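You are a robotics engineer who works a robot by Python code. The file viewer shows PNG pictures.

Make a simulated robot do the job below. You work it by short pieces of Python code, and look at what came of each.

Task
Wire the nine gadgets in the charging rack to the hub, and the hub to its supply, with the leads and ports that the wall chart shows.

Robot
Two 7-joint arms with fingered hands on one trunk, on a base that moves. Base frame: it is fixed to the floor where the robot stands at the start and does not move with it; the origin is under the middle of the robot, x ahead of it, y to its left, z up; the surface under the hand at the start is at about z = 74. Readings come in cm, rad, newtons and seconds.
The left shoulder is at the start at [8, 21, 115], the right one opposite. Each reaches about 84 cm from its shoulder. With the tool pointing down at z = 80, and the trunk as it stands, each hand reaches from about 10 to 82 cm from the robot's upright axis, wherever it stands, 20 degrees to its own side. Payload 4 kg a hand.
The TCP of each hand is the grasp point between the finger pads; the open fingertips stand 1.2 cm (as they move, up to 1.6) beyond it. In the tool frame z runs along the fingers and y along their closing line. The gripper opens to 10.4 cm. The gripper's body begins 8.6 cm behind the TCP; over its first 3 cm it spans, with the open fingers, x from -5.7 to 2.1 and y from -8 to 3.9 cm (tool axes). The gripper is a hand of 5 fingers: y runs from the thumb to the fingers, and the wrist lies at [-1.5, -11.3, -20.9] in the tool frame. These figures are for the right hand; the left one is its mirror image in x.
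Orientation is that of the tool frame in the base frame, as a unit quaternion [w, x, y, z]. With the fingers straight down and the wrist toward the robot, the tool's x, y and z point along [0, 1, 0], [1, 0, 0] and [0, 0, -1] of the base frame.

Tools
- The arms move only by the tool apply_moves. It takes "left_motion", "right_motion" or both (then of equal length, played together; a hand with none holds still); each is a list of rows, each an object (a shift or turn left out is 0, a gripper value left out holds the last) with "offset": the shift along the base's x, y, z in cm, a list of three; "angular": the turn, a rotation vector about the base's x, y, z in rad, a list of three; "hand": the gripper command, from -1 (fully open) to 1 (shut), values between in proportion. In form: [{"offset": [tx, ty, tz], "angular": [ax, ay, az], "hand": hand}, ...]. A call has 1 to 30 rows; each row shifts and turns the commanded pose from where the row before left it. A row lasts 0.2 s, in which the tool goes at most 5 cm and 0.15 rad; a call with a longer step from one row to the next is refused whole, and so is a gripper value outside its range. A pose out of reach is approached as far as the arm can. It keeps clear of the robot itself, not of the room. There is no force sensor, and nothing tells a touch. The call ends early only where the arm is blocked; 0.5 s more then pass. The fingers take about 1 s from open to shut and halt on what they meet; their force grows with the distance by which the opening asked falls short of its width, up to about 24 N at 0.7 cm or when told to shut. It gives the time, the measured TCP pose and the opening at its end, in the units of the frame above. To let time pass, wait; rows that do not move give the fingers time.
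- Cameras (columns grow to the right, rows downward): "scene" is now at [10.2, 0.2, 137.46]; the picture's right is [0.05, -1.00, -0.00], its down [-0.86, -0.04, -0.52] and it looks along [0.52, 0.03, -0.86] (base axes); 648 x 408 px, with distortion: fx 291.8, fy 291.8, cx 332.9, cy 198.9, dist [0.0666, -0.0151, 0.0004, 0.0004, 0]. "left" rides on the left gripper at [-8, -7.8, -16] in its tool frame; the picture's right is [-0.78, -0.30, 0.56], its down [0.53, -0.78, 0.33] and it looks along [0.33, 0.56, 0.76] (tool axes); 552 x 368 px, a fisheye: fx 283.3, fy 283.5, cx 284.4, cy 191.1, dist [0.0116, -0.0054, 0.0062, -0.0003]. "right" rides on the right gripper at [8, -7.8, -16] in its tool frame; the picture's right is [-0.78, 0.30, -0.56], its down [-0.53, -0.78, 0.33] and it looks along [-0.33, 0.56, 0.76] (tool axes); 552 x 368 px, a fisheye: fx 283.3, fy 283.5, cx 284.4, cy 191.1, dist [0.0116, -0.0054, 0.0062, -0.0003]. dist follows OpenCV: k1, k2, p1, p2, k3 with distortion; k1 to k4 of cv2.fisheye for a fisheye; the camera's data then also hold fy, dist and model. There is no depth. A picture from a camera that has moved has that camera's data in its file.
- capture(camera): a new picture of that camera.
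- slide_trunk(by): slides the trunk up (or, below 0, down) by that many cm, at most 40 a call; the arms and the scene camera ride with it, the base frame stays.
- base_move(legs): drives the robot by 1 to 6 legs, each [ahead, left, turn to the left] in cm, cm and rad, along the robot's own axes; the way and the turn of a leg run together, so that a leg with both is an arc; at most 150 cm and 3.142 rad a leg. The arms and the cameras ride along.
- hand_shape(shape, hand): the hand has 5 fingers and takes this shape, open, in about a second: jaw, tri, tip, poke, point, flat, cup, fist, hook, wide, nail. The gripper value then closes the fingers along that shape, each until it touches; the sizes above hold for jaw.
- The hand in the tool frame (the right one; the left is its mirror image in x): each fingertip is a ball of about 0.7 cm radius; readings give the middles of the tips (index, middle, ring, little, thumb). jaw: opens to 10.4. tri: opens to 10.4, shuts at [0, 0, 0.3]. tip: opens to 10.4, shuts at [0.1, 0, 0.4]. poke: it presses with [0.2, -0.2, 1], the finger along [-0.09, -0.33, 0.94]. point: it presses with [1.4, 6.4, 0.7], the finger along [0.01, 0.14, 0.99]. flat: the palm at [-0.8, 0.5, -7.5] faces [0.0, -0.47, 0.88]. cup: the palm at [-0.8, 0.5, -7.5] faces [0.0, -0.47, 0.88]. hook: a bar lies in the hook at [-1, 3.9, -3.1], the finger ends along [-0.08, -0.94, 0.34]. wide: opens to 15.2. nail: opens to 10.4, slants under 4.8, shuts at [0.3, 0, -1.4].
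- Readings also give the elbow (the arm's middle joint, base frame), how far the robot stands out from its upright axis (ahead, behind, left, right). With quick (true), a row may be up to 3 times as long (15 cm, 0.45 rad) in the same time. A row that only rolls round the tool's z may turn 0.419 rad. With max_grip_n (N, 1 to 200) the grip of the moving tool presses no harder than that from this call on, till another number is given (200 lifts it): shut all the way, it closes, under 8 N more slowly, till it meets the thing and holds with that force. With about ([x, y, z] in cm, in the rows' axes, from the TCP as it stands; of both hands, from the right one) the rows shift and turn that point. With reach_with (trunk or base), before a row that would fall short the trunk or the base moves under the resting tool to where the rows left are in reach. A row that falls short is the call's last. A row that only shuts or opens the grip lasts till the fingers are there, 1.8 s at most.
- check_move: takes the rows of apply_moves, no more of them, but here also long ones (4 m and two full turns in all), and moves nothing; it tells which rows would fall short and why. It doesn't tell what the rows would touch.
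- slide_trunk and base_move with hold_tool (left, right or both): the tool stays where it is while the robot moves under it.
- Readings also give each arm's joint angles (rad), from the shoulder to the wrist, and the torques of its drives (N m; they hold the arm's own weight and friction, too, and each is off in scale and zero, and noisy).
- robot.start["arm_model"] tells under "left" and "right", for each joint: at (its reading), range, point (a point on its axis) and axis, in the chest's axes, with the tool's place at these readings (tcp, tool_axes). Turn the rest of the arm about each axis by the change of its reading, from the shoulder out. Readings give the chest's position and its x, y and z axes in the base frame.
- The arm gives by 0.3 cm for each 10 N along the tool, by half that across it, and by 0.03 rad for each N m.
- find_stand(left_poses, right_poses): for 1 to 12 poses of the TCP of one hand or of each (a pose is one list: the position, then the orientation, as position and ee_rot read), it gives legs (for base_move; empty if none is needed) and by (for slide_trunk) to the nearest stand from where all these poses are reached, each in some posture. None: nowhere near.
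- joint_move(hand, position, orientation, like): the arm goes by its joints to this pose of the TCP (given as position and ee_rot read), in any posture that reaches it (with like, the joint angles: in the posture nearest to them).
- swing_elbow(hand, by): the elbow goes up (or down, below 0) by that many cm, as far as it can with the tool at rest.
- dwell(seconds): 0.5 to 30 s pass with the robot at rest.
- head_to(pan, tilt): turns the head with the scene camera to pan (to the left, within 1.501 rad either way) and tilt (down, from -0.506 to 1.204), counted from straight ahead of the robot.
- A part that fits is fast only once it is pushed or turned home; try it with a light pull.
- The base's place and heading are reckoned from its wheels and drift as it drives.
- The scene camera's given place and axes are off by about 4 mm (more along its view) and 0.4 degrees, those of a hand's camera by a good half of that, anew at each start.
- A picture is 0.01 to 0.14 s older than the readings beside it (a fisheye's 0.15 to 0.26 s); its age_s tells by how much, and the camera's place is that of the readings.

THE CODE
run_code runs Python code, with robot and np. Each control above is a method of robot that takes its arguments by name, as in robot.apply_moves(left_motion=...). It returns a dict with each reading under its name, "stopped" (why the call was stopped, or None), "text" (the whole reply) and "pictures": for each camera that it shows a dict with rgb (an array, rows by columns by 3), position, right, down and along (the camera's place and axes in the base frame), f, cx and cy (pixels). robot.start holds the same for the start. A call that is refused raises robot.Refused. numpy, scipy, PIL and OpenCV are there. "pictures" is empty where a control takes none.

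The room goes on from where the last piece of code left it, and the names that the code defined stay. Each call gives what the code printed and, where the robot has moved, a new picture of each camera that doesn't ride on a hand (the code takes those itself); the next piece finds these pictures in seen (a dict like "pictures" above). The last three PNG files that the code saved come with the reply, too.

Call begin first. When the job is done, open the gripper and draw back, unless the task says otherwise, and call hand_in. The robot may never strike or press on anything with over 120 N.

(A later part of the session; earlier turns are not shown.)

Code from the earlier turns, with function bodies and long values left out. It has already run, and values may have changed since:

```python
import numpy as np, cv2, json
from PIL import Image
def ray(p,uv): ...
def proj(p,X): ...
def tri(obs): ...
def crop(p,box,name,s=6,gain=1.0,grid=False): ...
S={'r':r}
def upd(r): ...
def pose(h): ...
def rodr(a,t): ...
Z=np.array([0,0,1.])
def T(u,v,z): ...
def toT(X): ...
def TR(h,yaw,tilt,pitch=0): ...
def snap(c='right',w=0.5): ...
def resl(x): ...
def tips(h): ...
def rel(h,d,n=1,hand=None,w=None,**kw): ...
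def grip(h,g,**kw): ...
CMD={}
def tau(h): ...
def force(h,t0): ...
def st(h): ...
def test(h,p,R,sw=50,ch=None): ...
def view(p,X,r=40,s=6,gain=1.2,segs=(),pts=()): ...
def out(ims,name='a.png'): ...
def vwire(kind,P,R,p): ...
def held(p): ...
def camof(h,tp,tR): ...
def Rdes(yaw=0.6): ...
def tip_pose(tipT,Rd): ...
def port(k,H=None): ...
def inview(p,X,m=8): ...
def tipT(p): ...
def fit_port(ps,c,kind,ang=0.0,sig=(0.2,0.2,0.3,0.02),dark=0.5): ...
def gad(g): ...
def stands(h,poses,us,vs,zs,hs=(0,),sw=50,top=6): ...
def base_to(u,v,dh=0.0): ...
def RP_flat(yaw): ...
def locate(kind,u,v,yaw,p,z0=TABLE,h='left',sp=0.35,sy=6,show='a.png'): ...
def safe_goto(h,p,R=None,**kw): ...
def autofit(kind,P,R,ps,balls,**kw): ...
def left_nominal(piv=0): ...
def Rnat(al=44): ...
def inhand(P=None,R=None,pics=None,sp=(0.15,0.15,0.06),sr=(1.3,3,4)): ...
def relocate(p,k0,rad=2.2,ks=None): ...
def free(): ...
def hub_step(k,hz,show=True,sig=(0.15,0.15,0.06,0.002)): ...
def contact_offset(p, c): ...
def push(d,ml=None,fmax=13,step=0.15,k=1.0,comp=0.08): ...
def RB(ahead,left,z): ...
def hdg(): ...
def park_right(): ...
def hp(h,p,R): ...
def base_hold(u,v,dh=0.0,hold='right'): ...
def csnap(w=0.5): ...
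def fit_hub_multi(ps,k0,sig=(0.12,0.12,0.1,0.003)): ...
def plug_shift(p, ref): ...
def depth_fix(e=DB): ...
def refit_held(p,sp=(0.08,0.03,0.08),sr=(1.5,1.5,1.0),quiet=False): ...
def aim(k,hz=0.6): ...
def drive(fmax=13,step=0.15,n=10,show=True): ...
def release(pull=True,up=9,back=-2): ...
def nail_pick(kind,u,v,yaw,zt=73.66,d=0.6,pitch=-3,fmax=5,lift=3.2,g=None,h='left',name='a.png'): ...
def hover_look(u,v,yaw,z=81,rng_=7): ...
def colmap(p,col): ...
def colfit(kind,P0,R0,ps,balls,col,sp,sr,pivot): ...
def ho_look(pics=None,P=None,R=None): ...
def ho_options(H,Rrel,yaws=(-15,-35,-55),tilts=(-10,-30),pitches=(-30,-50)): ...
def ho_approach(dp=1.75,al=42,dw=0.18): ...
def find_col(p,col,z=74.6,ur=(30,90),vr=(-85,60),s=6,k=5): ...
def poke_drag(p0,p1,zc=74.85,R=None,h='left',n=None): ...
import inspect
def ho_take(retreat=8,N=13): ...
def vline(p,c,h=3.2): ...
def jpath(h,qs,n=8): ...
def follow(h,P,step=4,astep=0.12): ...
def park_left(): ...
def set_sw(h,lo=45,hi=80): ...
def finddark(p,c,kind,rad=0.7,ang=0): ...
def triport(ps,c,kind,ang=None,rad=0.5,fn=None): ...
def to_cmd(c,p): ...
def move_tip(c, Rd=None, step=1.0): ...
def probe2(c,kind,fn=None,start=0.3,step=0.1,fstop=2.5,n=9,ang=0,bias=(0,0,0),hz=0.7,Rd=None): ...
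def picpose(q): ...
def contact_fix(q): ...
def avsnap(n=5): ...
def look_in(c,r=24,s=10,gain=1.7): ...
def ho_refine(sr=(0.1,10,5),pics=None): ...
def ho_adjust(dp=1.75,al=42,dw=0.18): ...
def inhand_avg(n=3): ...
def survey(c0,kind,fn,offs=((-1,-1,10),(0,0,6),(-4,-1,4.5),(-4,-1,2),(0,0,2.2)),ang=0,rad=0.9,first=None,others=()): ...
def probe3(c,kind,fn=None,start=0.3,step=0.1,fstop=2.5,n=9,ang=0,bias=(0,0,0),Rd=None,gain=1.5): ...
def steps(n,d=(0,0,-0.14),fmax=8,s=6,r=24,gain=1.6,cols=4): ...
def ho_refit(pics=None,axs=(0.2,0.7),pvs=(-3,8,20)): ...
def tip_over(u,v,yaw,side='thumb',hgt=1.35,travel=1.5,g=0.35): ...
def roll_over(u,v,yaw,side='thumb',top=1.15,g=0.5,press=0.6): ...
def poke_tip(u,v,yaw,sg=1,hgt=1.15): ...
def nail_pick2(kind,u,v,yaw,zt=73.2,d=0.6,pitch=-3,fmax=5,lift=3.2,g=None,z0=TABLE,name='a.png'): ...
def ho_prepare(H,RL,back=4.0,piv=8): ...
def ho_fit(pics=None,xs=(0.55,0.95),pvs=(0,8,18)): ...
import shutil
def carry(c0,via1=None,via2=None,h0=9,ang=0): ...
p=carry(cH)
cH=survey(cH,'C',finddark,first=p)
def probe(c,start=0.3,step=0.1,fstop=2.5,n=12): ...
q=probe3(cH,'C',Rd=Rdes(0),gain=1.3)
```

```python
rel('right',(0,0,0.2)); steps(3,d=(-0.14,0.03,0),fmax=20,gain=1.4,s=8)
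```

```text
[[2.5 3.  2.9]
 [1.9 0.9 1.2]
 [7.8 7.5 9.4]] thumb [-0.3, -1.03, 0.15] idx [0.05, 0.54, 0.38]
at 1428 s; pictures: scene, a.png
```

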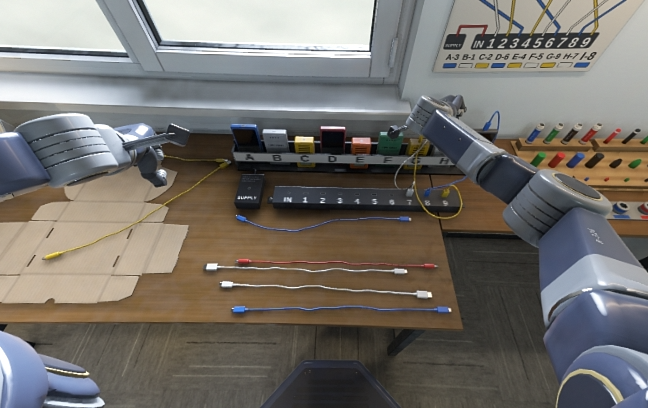

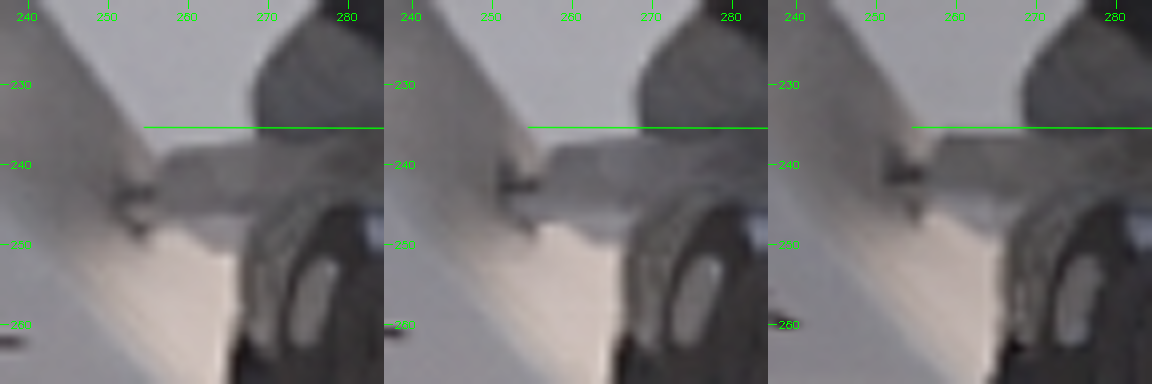

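```python
steps(8,d=(-0.01,0.01,-0.14),fmax=13,gain=1.4)
```

```text
[[ 2.3  1.3  2.5  1.6  0.8]
 [ 1.4  2.3  2.2  2.5  3.6]
 [ 9.2 11.  11.4 12.5 13.5]] thumb [-0.35, -1.01, 0.2] idx [0.05, 0.54, 0.38]
at 1432 s; pictures: scene, a.png
```

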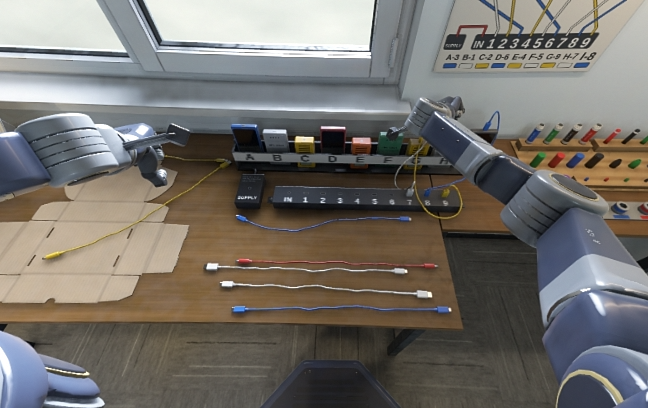

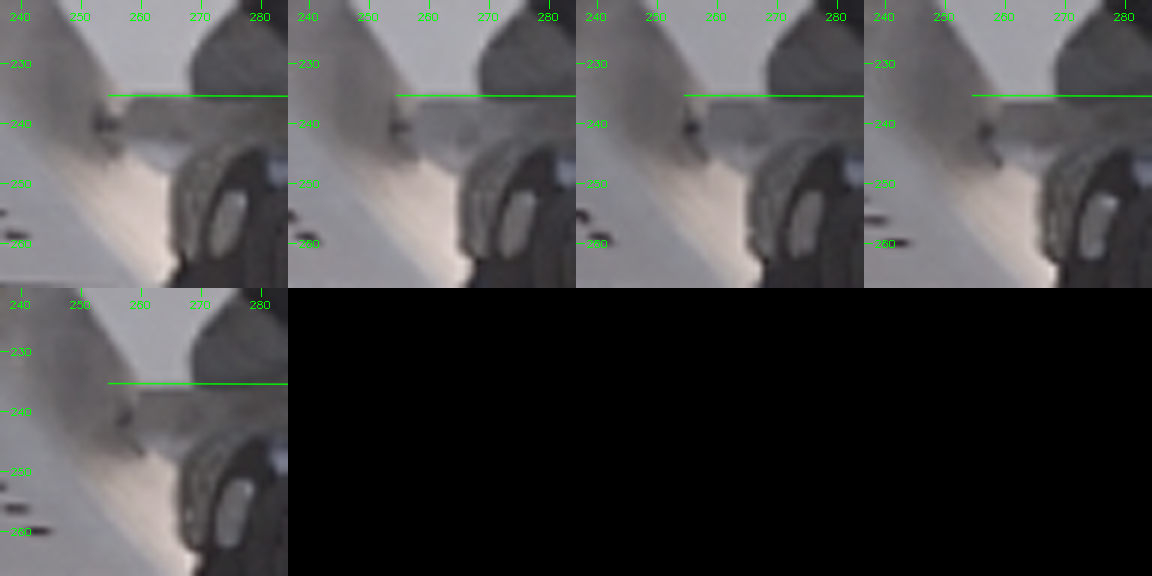

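```python
steps(2,d=(0,0.1,0),fmax=20,gain=1.4); shutil.copy('a.png','b.png'); steps(4,d=(0,0.02,-0.13),fmax=14.5,gain=1.4)
```

```text
[[ 2.5  1.6]
 [ 2.1  2.4]
 [12.1 12.1]] thumb [-0.35, -1.01, 0.2] idx [0.05, 0.54, 0.38]
[[ 1.8  1.   0.8  0.7]
 [ 1.9  2.3  2.7  2.7]
 [11.7 12.5 13.7 14.5]] thumb [-0.45, -0.91, 0.15] idx [0.05, 0.54, 0.38]
at 1438 s; pictures: scene, b.png, a.png
```

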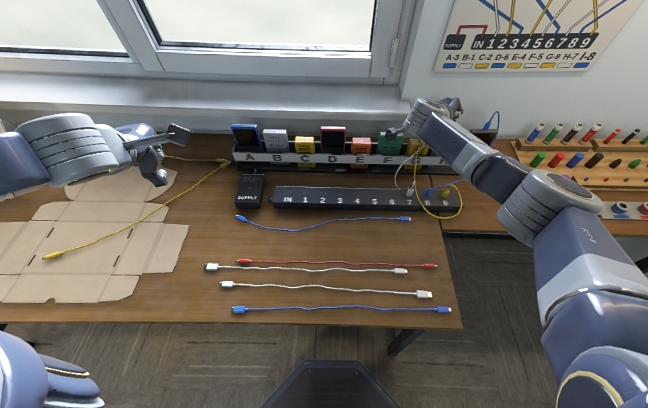

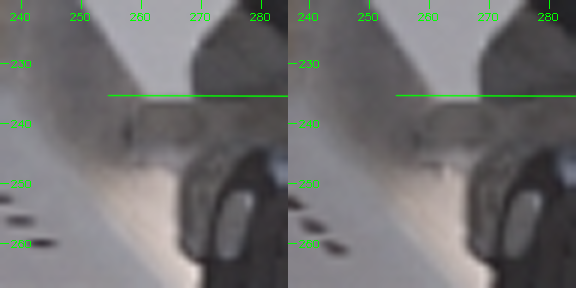

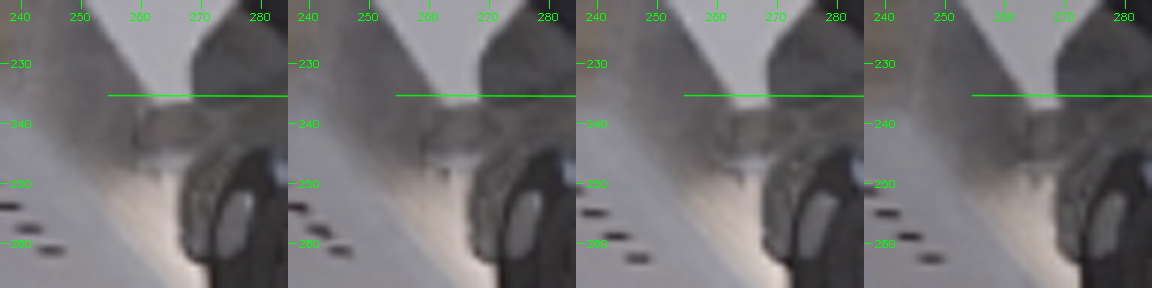

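```python
log=[]
for i in range(8):
    rel('right',(0.02,0,0.2)); upd(robot.dwell(seconds=0.5)); f=force('right',S['t0']); log.append(round(float(f[2]),1))
    if f[2]<2: break
print(log); a=snap('right'); grip('right',0.55,max_grip_n=200); b=snap('right'); X=T(*cH)+Z*0.8
rel('right',(-1,2,1),3); rel('right',(-3,0,0),3); rel('right',(0,0,-3.5),3); c=snap('right')
out([view(k,X,24,10,1.4) for k in (a,b,c)]); print(tips('right'))
```

```text
[13.1, 9.4, 6.9, 5.0, 2.6, 0.6]
[[ 75.16 -69.26  87.56]
 [ 71.52 -68.91  86.93]]
at 1450 s; pictures: scene, a.png
```

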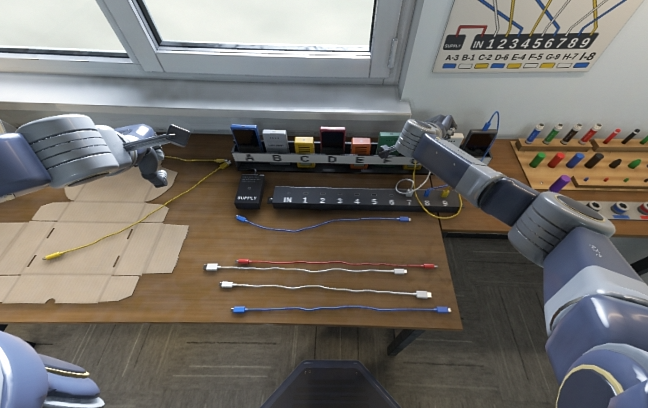

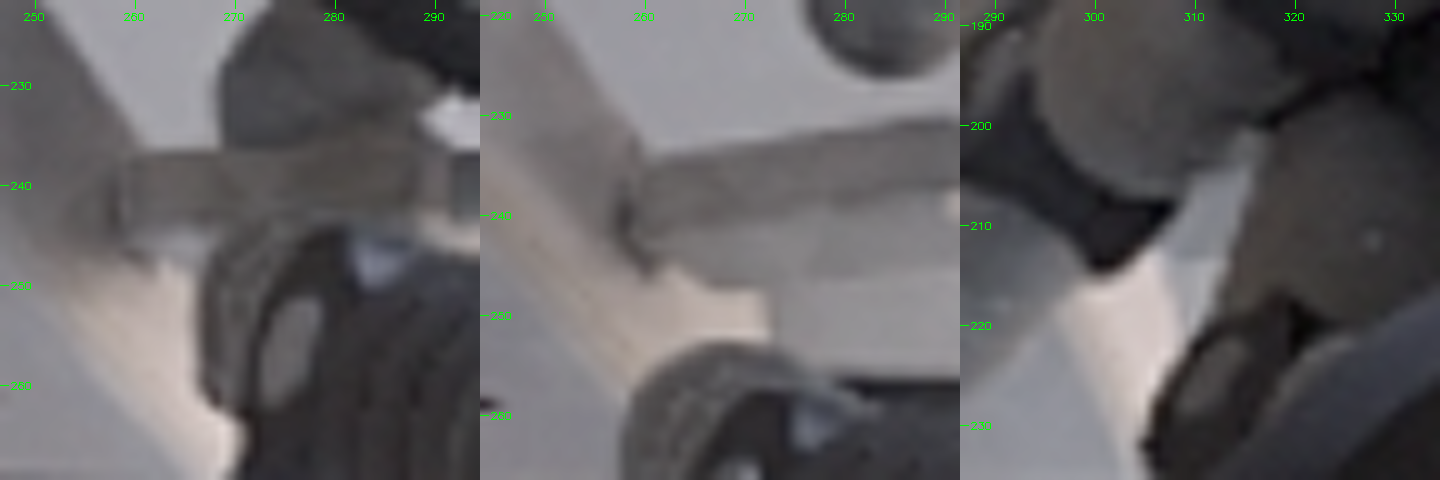

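```python
rel('right',(0,0,3.5),3); rel('right',(3,0,0),3)
cm=camof('right',*CMD['right']); d=q+[-0.2,0.05,-0.42]-tipT(cm); print(d); rel('right',d,4); a=snap('right')
print(grip('right',1.0,max_grip_n=13)); b=csnap(); S['t0']=tau('right'); P,R=held(b)
out([view(k,P+Z*0.8,26,11,1.4,segs=[(vwire('C',*held(k),k),(255,0,255))]) for k in (a,b)])
```

```text
[ 1.33 -2.37 -0.6 ]
0.0
at 1455 s; pictures: scene, a.png
```

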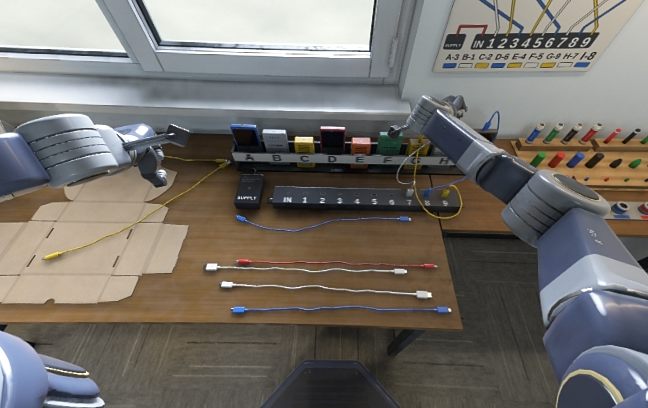

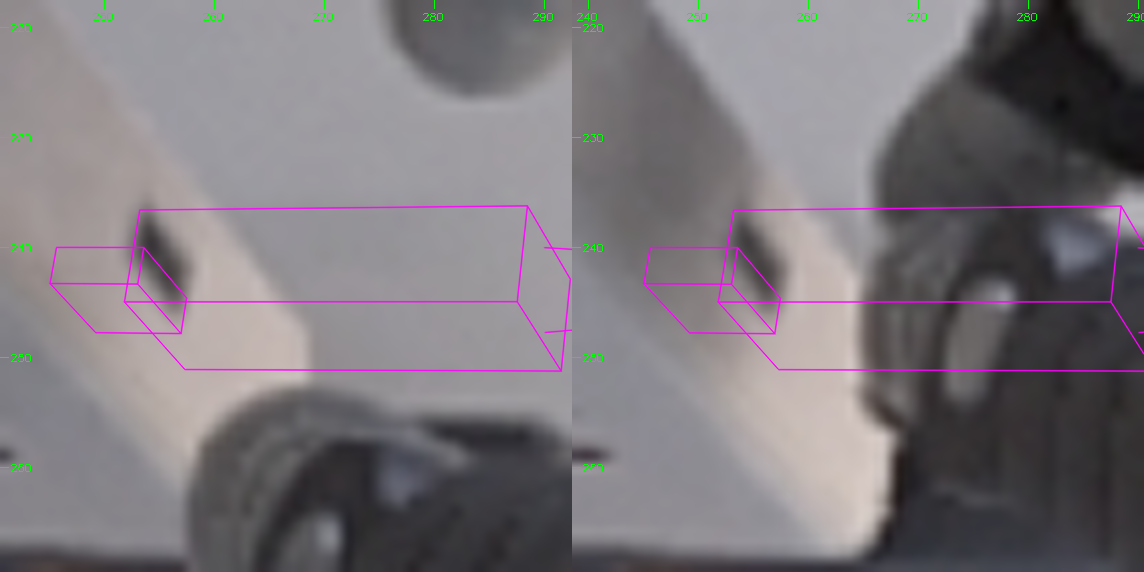

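```python
grip('right',0.55,max_grip_n=200); rel('right',(-1,1.5,2),2); rel('right',(-2,0,10),5); p=snap('right'); Image.fromarray(p['rgb']).resize((1104,736),Image.LANCZOS).save('b.png')
safe_goto('right',T(64,-70,108),step=3); safe_goto('right',RB(46,-36,110),TR('right',hdg()+10,-10,-15)); p=snap('scene'); out([view(p,T(72,-68,82),70,8)])
```

```text
goto err right [ 0.25 -0.28  0.31]
at 1464 s; pictures: scene, b.png, a.png
```

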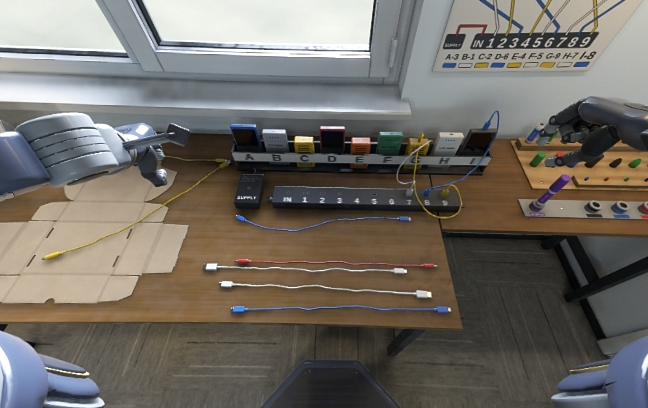

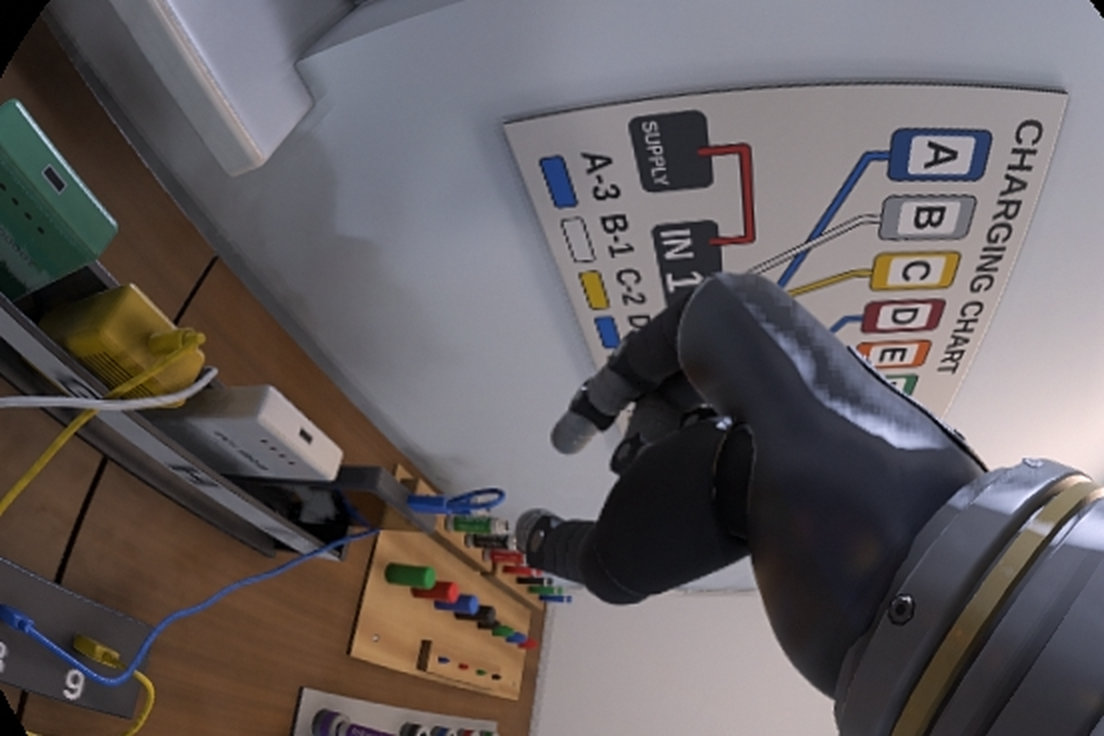

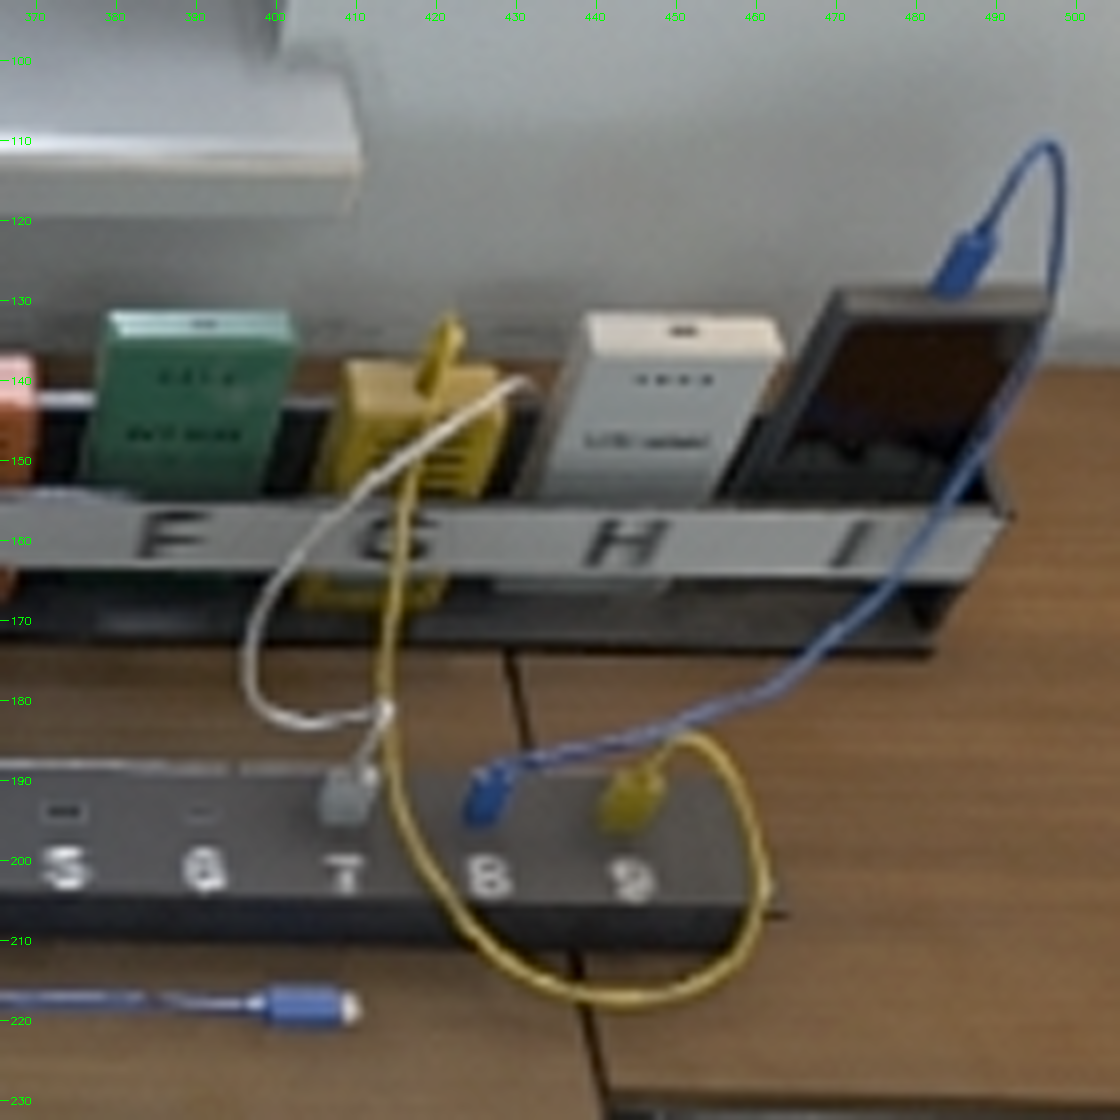

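```python
ps0=p
tp,tR=tip_pose([68,-66,95],Rdes(0)); safe_goto('right',tp+Z*6,tR); safe_goto('right',tp,tR,step=2); p1=snap('right'); st('right')
Image.fromarray(crop(p1,(40,60,300,330),None,4,1.3,grid=True)).save('a.png')
```

```text
right tcp [ 68.26 -65.49  97.81] q [ 0.51  1.14 -1.38  1.3   0.07 -1.49  0.67] elb [ 33.8  -73.76 110.13] sw 67 open 2.28
at 1468 s; pictures: scene, a.png
```

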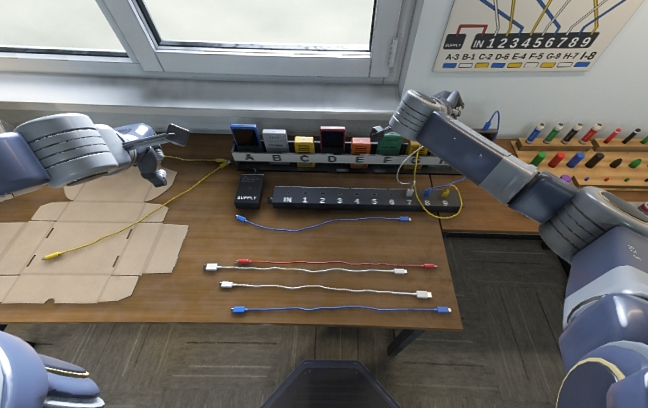

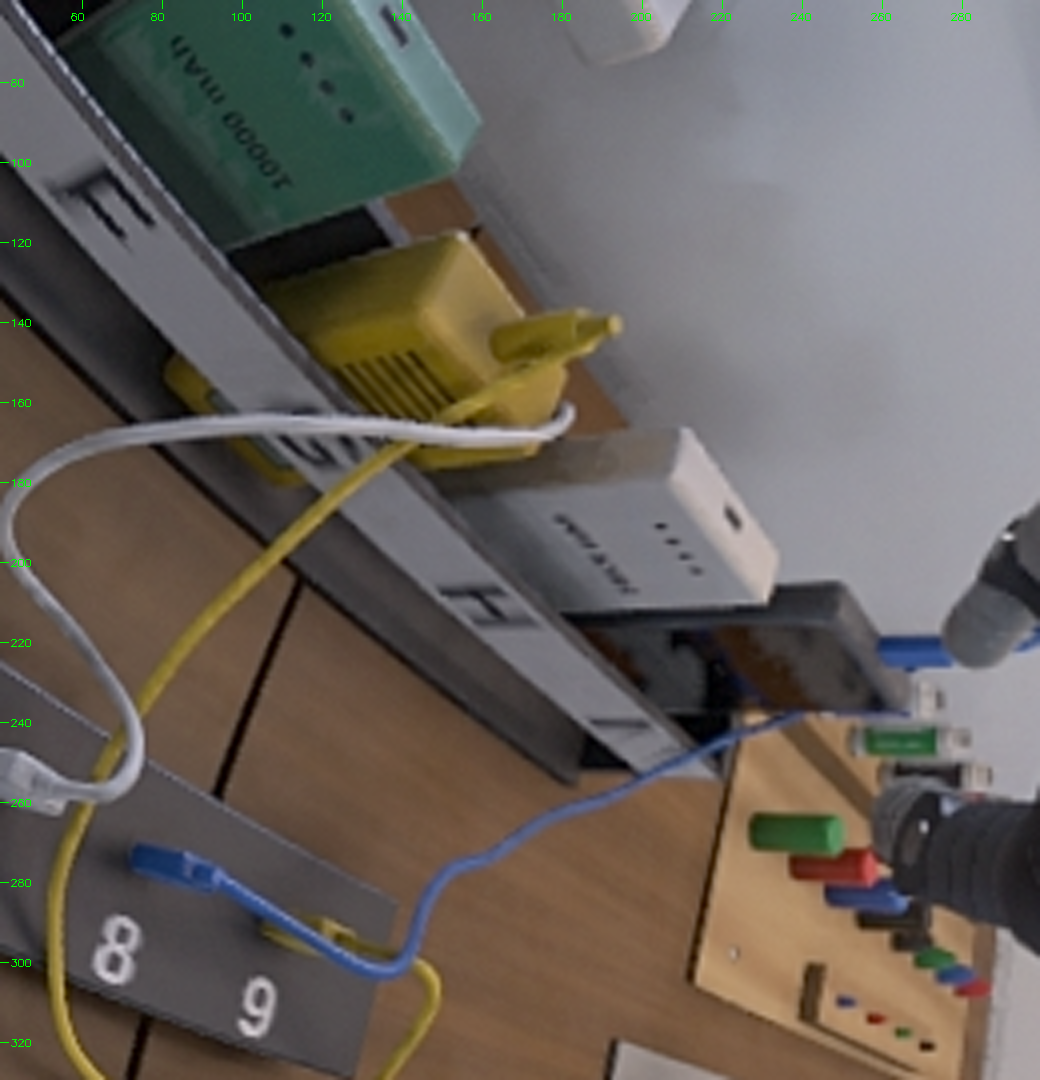

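```python
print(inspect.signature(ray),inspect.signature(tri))
def poly3d(pa,A,pb,B,n=200):
    B=np.array(B,float); s=np.r_[0,np.cumsum(np.linalg.norm(np.diff(B,axis=0),axis=1))]; t=np.linspace(0,s[-1],n); Bd=np.c_[np.interp(t,s,B[:,0]),np.interp(t,s,B[:,1])]
    DB_=np.array([ray(pb,*b) for b in Bd]).reshape(n,3); ob=pb['position']; oa=pa['position']
    for a in A:
        da=np.array(ray(pa,*a)).reshape(3); N=np.cross(da,DB_); N/=np.linalg.norm(N,axis=1)[:,None]; dist=N@(ob-oa); o=[]
        ks=[k for k in range(n-1) if dist[k]*dist[k+1]<=0] or [int(np.abs(dist).argmin())]
        for k in ks:
            x=np.linalg.lstsq(np.c_[da,-DB_[k]],ob-oa,rcond=None)[0]; o.append((np.round(toT(oa+x[0]*da),1).tolist(),int(k),round(float(dist[k]),2)))
        print(a,o)
poly3d(ps0,[(413.5,181),(404,183),(398.5,181.5),(396.5,176),(398,168),(403,161),(410,153.5),(417,148.5),(424,143.5),(430.5,140)],p1,
 [(56,258),(66,259),(73,252),(72,240),(62,223),(48,206),(41,195),(44,182),(58,172),(80,167),(110,165),(140,167),(165,169),(178,167),(182,162)])
```

```text
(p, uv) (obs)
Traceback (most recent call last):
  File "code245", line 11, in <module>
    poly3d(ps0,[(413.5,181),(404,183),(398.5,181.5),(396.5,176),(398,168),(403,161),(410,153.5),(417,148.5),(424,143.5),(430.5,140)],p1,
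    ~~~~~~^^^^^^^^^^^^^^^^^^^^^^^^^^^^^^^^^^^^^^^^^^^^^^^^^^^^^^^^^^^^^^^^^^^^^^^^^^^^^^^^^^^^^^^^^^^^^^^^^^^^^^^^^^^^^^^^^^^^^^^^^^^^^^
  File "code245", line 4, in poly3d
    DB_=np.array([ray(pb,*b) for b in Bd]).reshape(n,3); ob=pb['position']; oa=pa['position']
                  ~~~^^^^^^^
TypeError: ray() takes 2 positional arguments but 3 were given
at 1468 s; pictures: none, as the robot has not moved
```

```python
def poly3d(pa,A,pb,B,n=200):
    B=np.array(B,float); s=np.r_[0,np.cumsum(np.linalg.norm(np.diff(B,axis=0),axis=1))]; t=np.linspace(0,s[-1],n); Bd=np.c_[np.interp(t,s,B[:,0]),np.interp(t,s,B[:,1])]
    DB_=np.array([ray(pb,b) for b in Bd]).reshape(n,3); ob=pb['position']; oa=pa['position']
    for a in A:
        da=np.array(ray(pa,a)).reshape(3); N=np.cross(da,DB_); N/=np.linalg.norm(N,axis=1)[:,None]; dist=N@(ob-oa); o=[]
        ks=[k for k in range(n-1) if dist[k]*dist[k+1]<=0] or [int(np.abs(dist).argmin())]
        for k in ks:
            x=np.linalg.lstsq(np.c_[da,-DB_[k]],ob-oa,rcond=None)[0]; o.append((np.round(toT(oa+x[0]*da),1).tolist(),int(k),round(float(dist[k]),2)))
        print(a,o)
poly3d(ps0,[(413.5,181),(404,183),(398.5,181.5),(396.5,176),(398,168),(403,161),(410,153.5),(417,148.5),(424,143.5),(430.5,140)],p1,
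 [(56,258),(66,259),(73,252),(72,240),(62,223),(48,206),(41,195),(44,182),(58,172),(80,167),(110,165),(140,167),(165,169),(178,167),(182,162)])
print('yellow'); poly3d(ps0,[(418,143),(416,156),(414,170),(414,185),(419,201),(430,213),(445,217)],p1,[(190,141),(175,150),(150,163),(120,185),(90,218),(70,245),(57,270),(53,295),(57,318),(65,329)])
```

```text
(413.5, 181) [([63.8, -59.6, 84.0], 13, 0.03), ([65.3, -60.2, 82.3], 26, -0.02), ([79.8, -66.5, 64.3], 115, 0.08)]
(404, 183) [([67.4, -58.6, 78.7], 59, -0.01), ([74.2, -61.2, 70.2], 96, 0.06)]
(398.5, 181.5) [([69.6, -57.6, 76.7], 81, -0.13)]
(396.5, 176) [([68.1, -56.0, 81.1], 81, -0.14)]
(398, 168) [([64.6, -54.7, 88.5], 56, -0.01), ([68.7, -56.0, 83.8], 98, 0.05)]
(403, 161) [([69.9, -57.3, 85.4], 122, 0.07)]
(410, 153.5) [([71.0, -59.0, 87.3], 151, 0.03)]
(417, 148.5) [([72.2, -60.9, 88.0], 173, 0.0)]
(424, 143.5) [([73.9, -63.1, 88.2], 191, 0.06)]
(430.5, 140) [([77.5, -66.1, 86.1], 199, 0.43)]
yellow
(418, 143) [([73.9, -61.4, 88.3], 21, -0.03)]
(416, 156) [([71.8, -61.2, 85.4], 54, -0.05)]
(414, 170) [([68.1, -60.5, 83.7], 93, -0.06)]
(414, 185) [([63.9, -60.1, 82.1], 136, -0.01), ([59.1, -58.0, 88.3], 195, 0.04)]
(419, 201) [([60.5, -61.6, 79.3], 170, -0.28)]
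(430, 213) [([65.6, -69.4, 65.3], 142, -0.07), ([58.5, -65.0, 76.3], 190, 0.03)]
(445, 217) [([78.0, -83.8, 43.0], 111, -0.12)]
at 1468 s; pictures: none, as the robot has not moved
```

```python
R=TR('right',22,0,0); R=rodr(Z,np.radians(22))@tip_pose([0,0,0],Rdes(0))[1]; print(toT(R.T)); X=T(70.2,-57.6,85.5)
print(test('right',X+1.3*R[:,2],R,sw=60)); hp('right',X+1.3*R[:,2],R)
grip('right',0.3,max_grip_n=200); safe_goto('right',X-9*R[:,2]+Z*3,R,step=2); a=snap('right'); safe_goto('right',X-3.5*R[:,2],R,step=1.5); b=snap('right'); st('right')
out([view(k,k['tool'][0],100,3,1.3,pts=[(X[None],(255,0,0))]) for k in (a,b)])
```

```text
[[-0.11  0.77 -0.62]
 [ 0.94  0.28  0.18]
 [ 0.32 -0.57 -0.76]]
(True, array([ 0.44,  0.88, -1.41,  1.09, -0.18, -0.98,  0.64]), 1.03, 60)
right {'lit': [73, -59, 92], 'litk': [71, -57, 96], 'idxk': [72, -51, 90], 'thb': [65, -53, 88], 'wrist': [54, -51, 99], 'cam': [56, -44, 91]}
right tcp [ 69.02 -55.81  87.97] q [ 0.45  0.99 -1.55  1.25 -0.06 -1.15  0.71] elb [ 32.78 -71.55 106.46] sw 68 open 3.45
at 1474 s; pictures: scene, a.png
```

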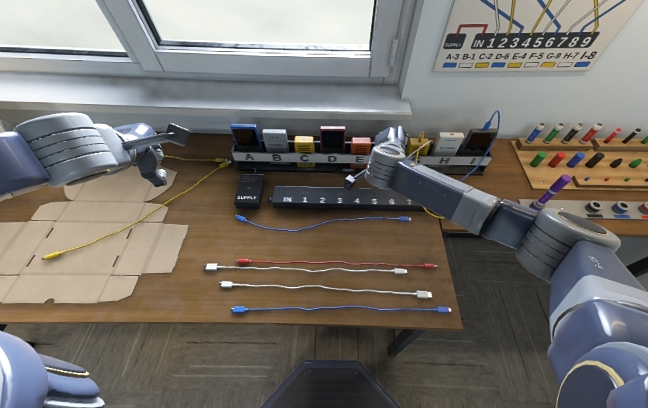

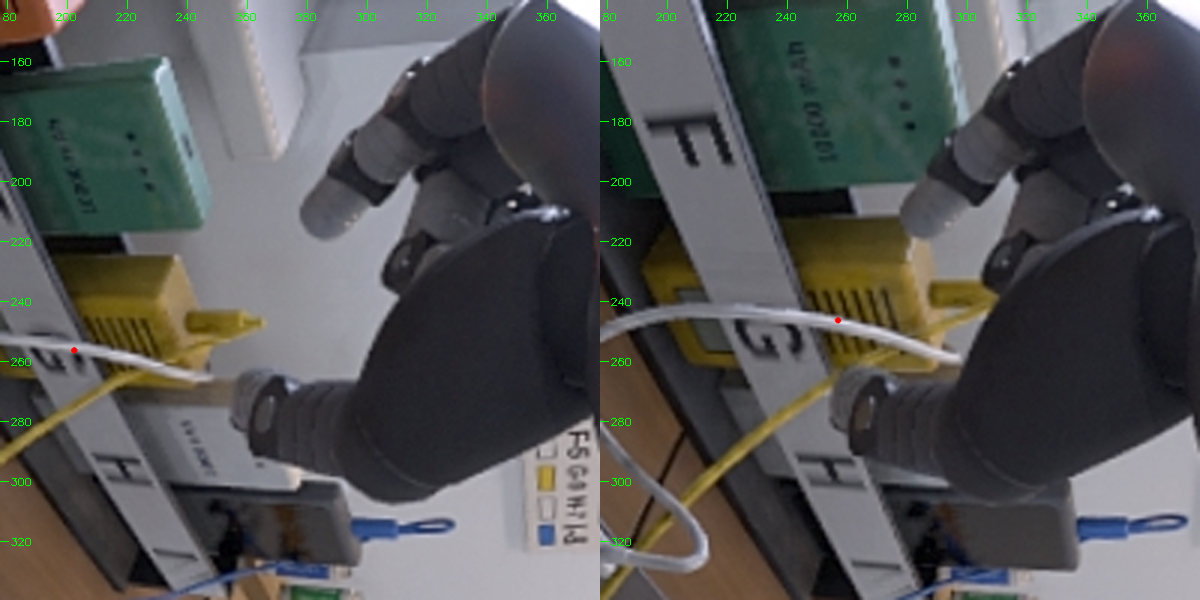

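```python
safe_goto('right',X-0.5*R[:,2]+0.2*R[:,1],R,step=1); a=snap('right'); safe_goto('right',X+1.6*R[:,2]+0.2*R[:,1],R,step=1); b=snap('right')
out([view(k,k['tool'][0],75,4,1.4,pts=[(X[None],(255,0,0))]) for k in (a,b)])
```

```text
at 1477 s; pictures: scene, a.png
```

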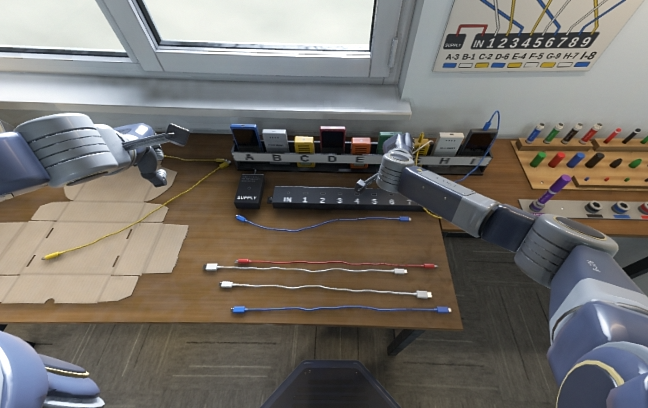

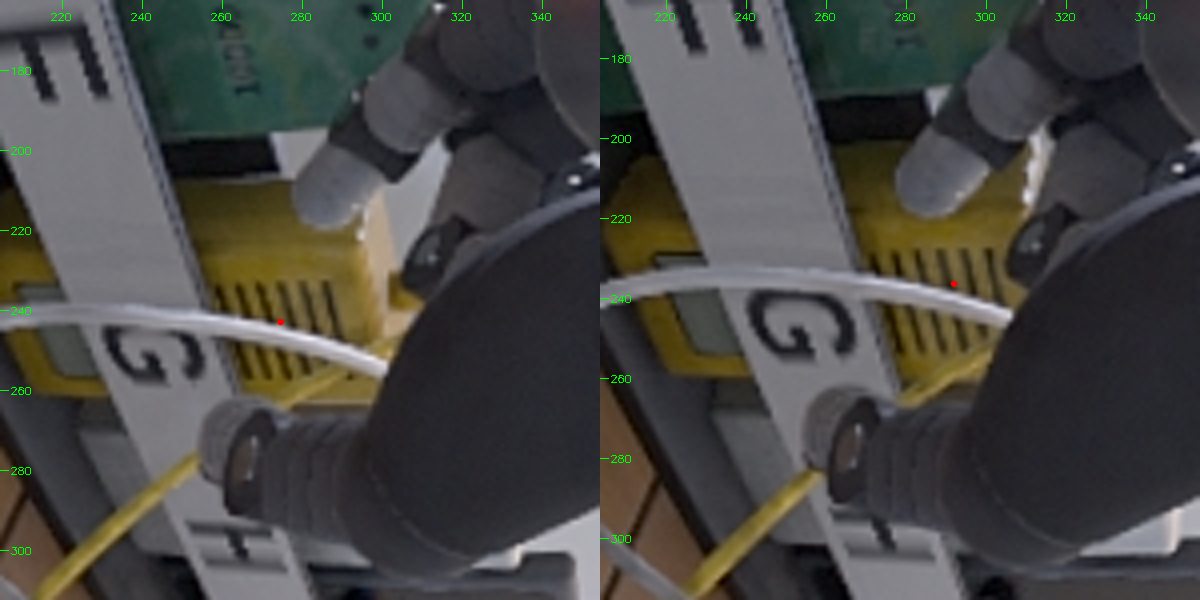

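```python
Bw=[(56,258),(66,259),(73,252),(72,240),(62,223),(48,206),(41,195),(44,182),(58,172),(80,167),(110,165),(140,167),(165,169),(178,167),(182,162)]
poly3d(b,[(220,236),(240,234.2),(260,235.3),(280,238),(292,240.7),(305,245)],p1,Bw)
poly3d(b,[(220,236),(240,234.2),(260,235.3),(280,238),(292,240.7),(305,245)],ps0,[(404,183),(398.5,181.5),(396.5,176),(398,168),(403,161),(410,153.5),(417,148.5),(424,143.5),(430.5,140)])
print(toT(pose('right')[0]),tips('right'))
```

```text
(220, 236) [([69.5, -56.8, 80.8], 93, -0.01), ([72.8, -59.9, 78.3], 115, 0.02)]
(240, 234.2) [([69.1, -56.3, 82.6], 96, -0.03)]
(260, 235.3) [([68.0, -55.4, 84.5], 93, -0.01), ([70.4, -57.6, 83.2], 115, 0.01)]
(280, 238) [([66.9, -54.6, 86.0], 87, -0.02), ([71.0, -58.4, 84.3], 129, 0.01)]
(292, 240.7) [([66.2, -54.2, 86.8], 82, -0.0), ([71.6, -59.4, 84.9], 141, 0.01)]
(305, 245) [([65.7, -53.9, 87.5], 78, -0.01), ([72.2, -60.4, 85.6], 154, 0.02)]
(220, 236) [([68.8, -56.2, 81.3], 44, -0.02)]
(240, 234.2) [([68.9, -56.1, 82.7], 55, -0.02)]
(260, 235.3) [([68.8, -56.2, 84.0], 65, -0.0)]
(280, 238) [([69.1, -56.7, 85.1], 78, -0.0)]
(292, 240.7) [([69.0, -56.8, 85.9], 84, -0.0)]
(305, 245) [([68.6, -56.8, 86.7], 88, -0.0)]
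[ 70.82 -58.62  84.28] [[ 73.31 -58.17  84.46]
 [ 68.4  -59.52  83.59]]
at 1477 s; pictures: none, as the robot has not moved
```

```python
print(proj(ps0,T(77.3,-71.72,88.04)),proj(ps0,T(77.13,-63.29,85.55)))
print(grip('right',1.0,max_grip_n=5)); a=snap('right'); rel('right',(-0.6,0.6,1.5),2); b=snap('right')
out([view(k,k['tool'][0],75,4,1.4) for k in (a,b)])
```

```text
[[452.6  135.16]] [[420.45 142.3 ]]
0.01
at 1481 s; pictures: scene, a.png
```

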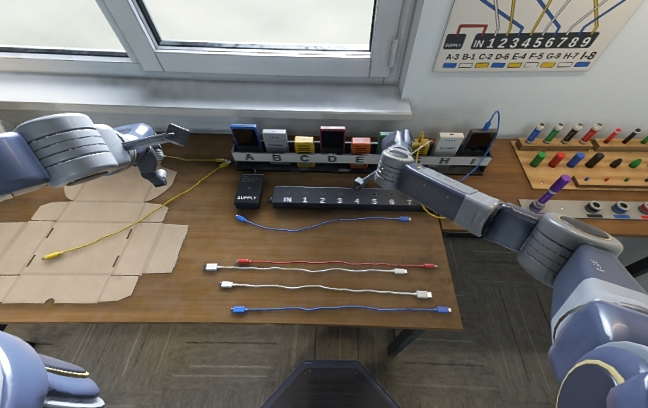

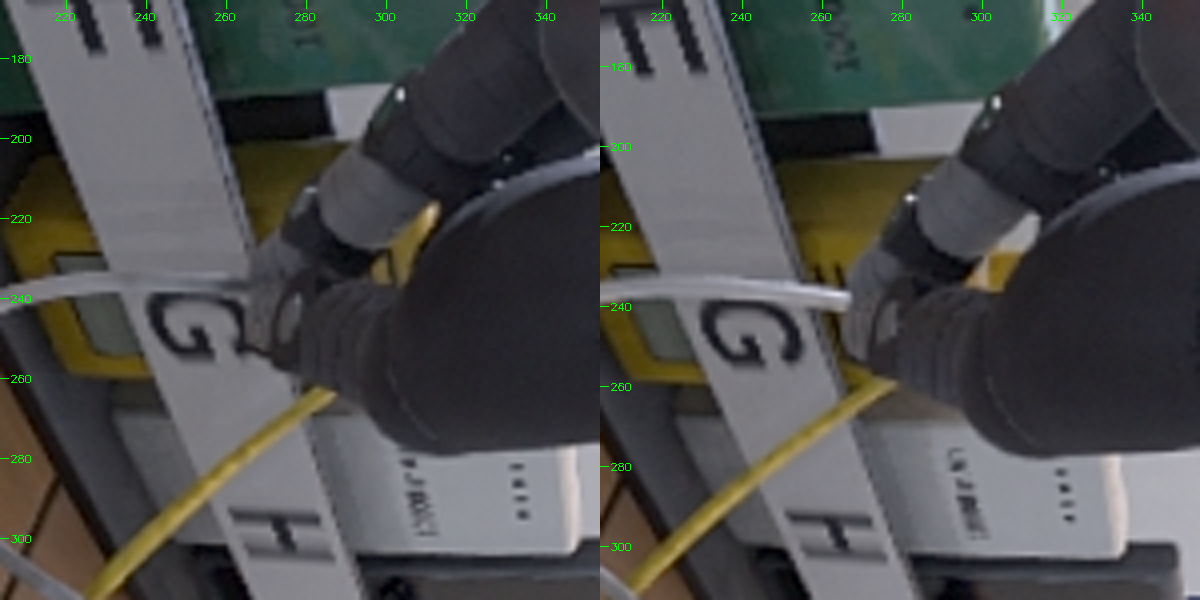

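```python
grip('right',0.5,max_grip_n=200); safe_goto('right',T(70.6,-58.0,83.6),step=0.8); a=snap('right'); t0=tau('right'); safe_goto('right',T(71.2,-59.6,82.2),step=0.6); b=snap('right'); print(force('right',t0))
print(grip('right',1.0,max_grip_n=5)); c=snap('right')
out([view(k,k['tool'][0],60,4,1.4) for k in (a,b,c)])
```

```text
[-0.28  0.21  0.62]
0.0
at 1487 s; pictures: scene, a.png
```

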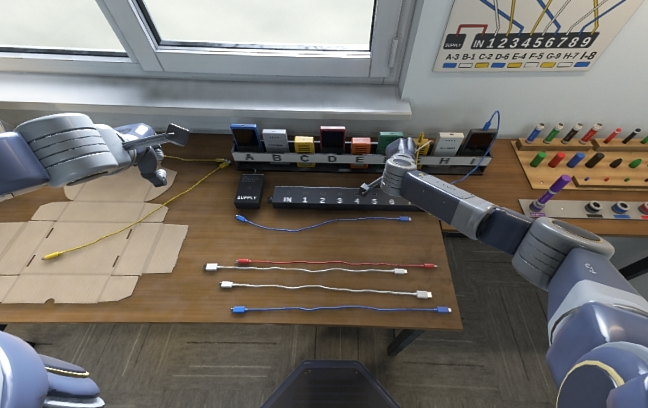

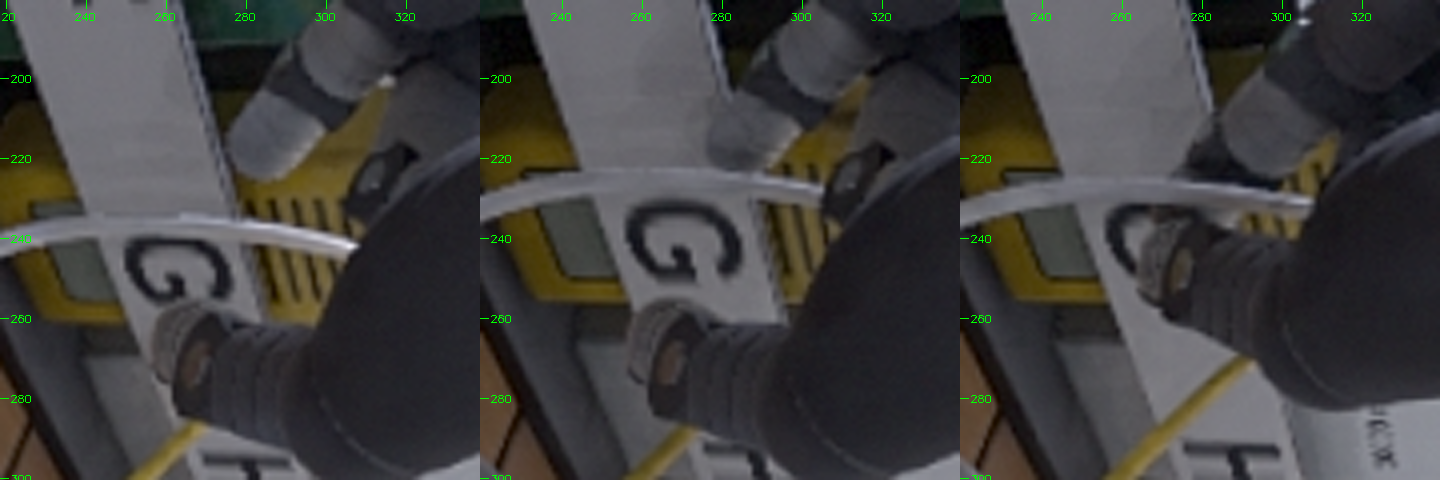

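```python
ims=[]; t0=None
for tgt in [(70.5,-58.5,86),(71,-59.5,91),(73,-62.5,96),(75,-65,100)]:
    safe_goto('right',T(*tgt),step=1); a=snap('right'); 
    if t0 is None: t0=tau('right')
    f=force('right',t0); print(tgt,f); ims.append(cv2.resize(a['rgb'][:,:400],None,fx=1.3,fy=1.3,interpolation=cv2.INTER_CUBIC))
    if np.linalg.norm(f)>3.5: break
ims+=[ims[0]*0]*(4-len(ims)); out([ims[:2],ims[2:]])
```

```text
(70.5, -58.5, 86) [0. 0. 0.]
(71, -59.5, 91) [-2.28  0.35  1.06]
(73, -62.5, 96) [-4.6   0.66 -1.19]
at 1494 s; pictures: scene, a.png
```

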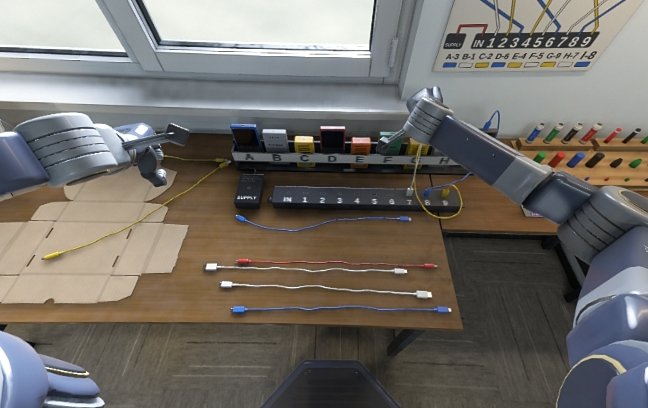

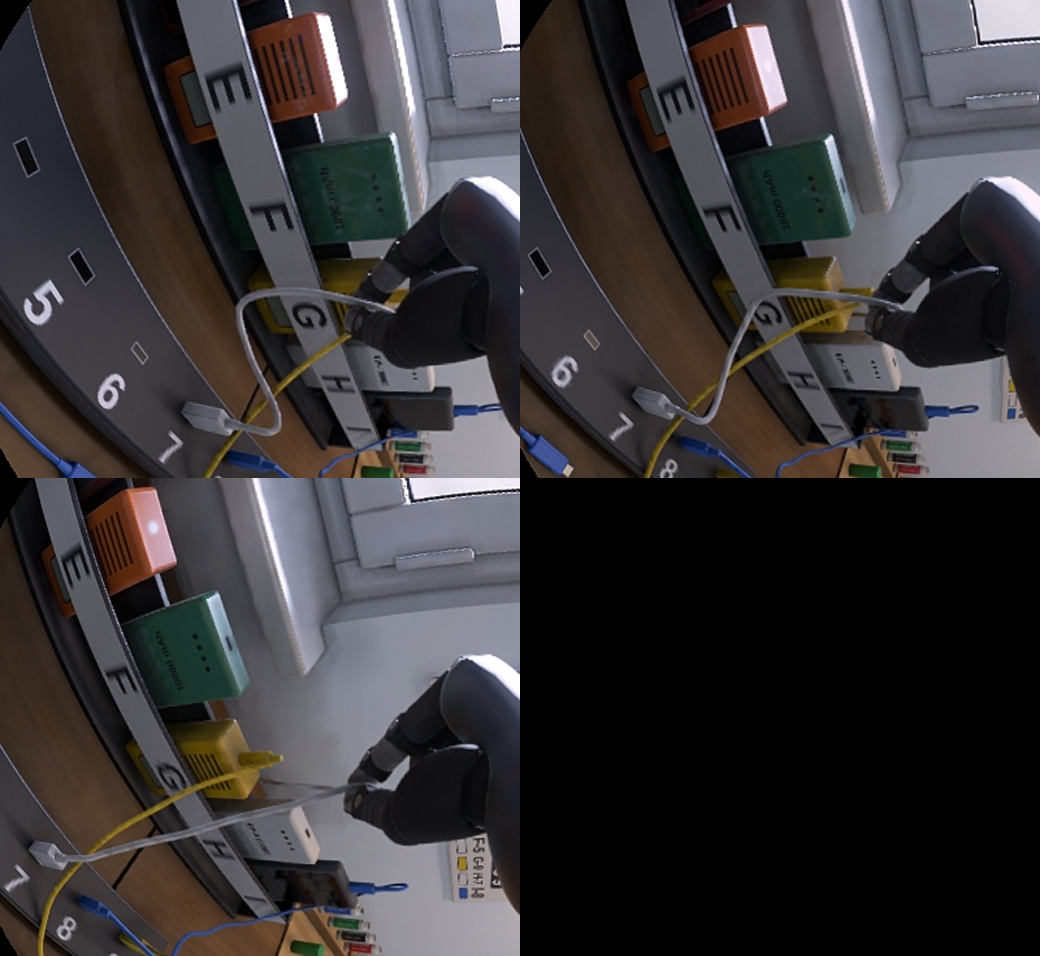

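```python
ims=[]
for i in range(6):
    t0=tau('right'); rel('right',(0.3,-0.4,1.4),2); a=snap('right'); f=force('right',t0); print(f)
    ims.append(view(a,T(77,-65.5,88),60,3,1.4))
    if np.linalg.norm(f)>3: break
ims+=[ims[0]*0]*(6-len(ims)); out([ims[:3],ims[3:]]); st('right')
```

```text
[-2.01  0.47 -2.91]
right tcp [ 73.24 -62.84  97.3 ] q [ 0.57  1.2  -1.46  1.26  0.2  -1.08  0.47] elb [ 33.5  -75.54 111.5 ] sw 72 open 0.0
at 1497 s; pictures: scene, a.png
```

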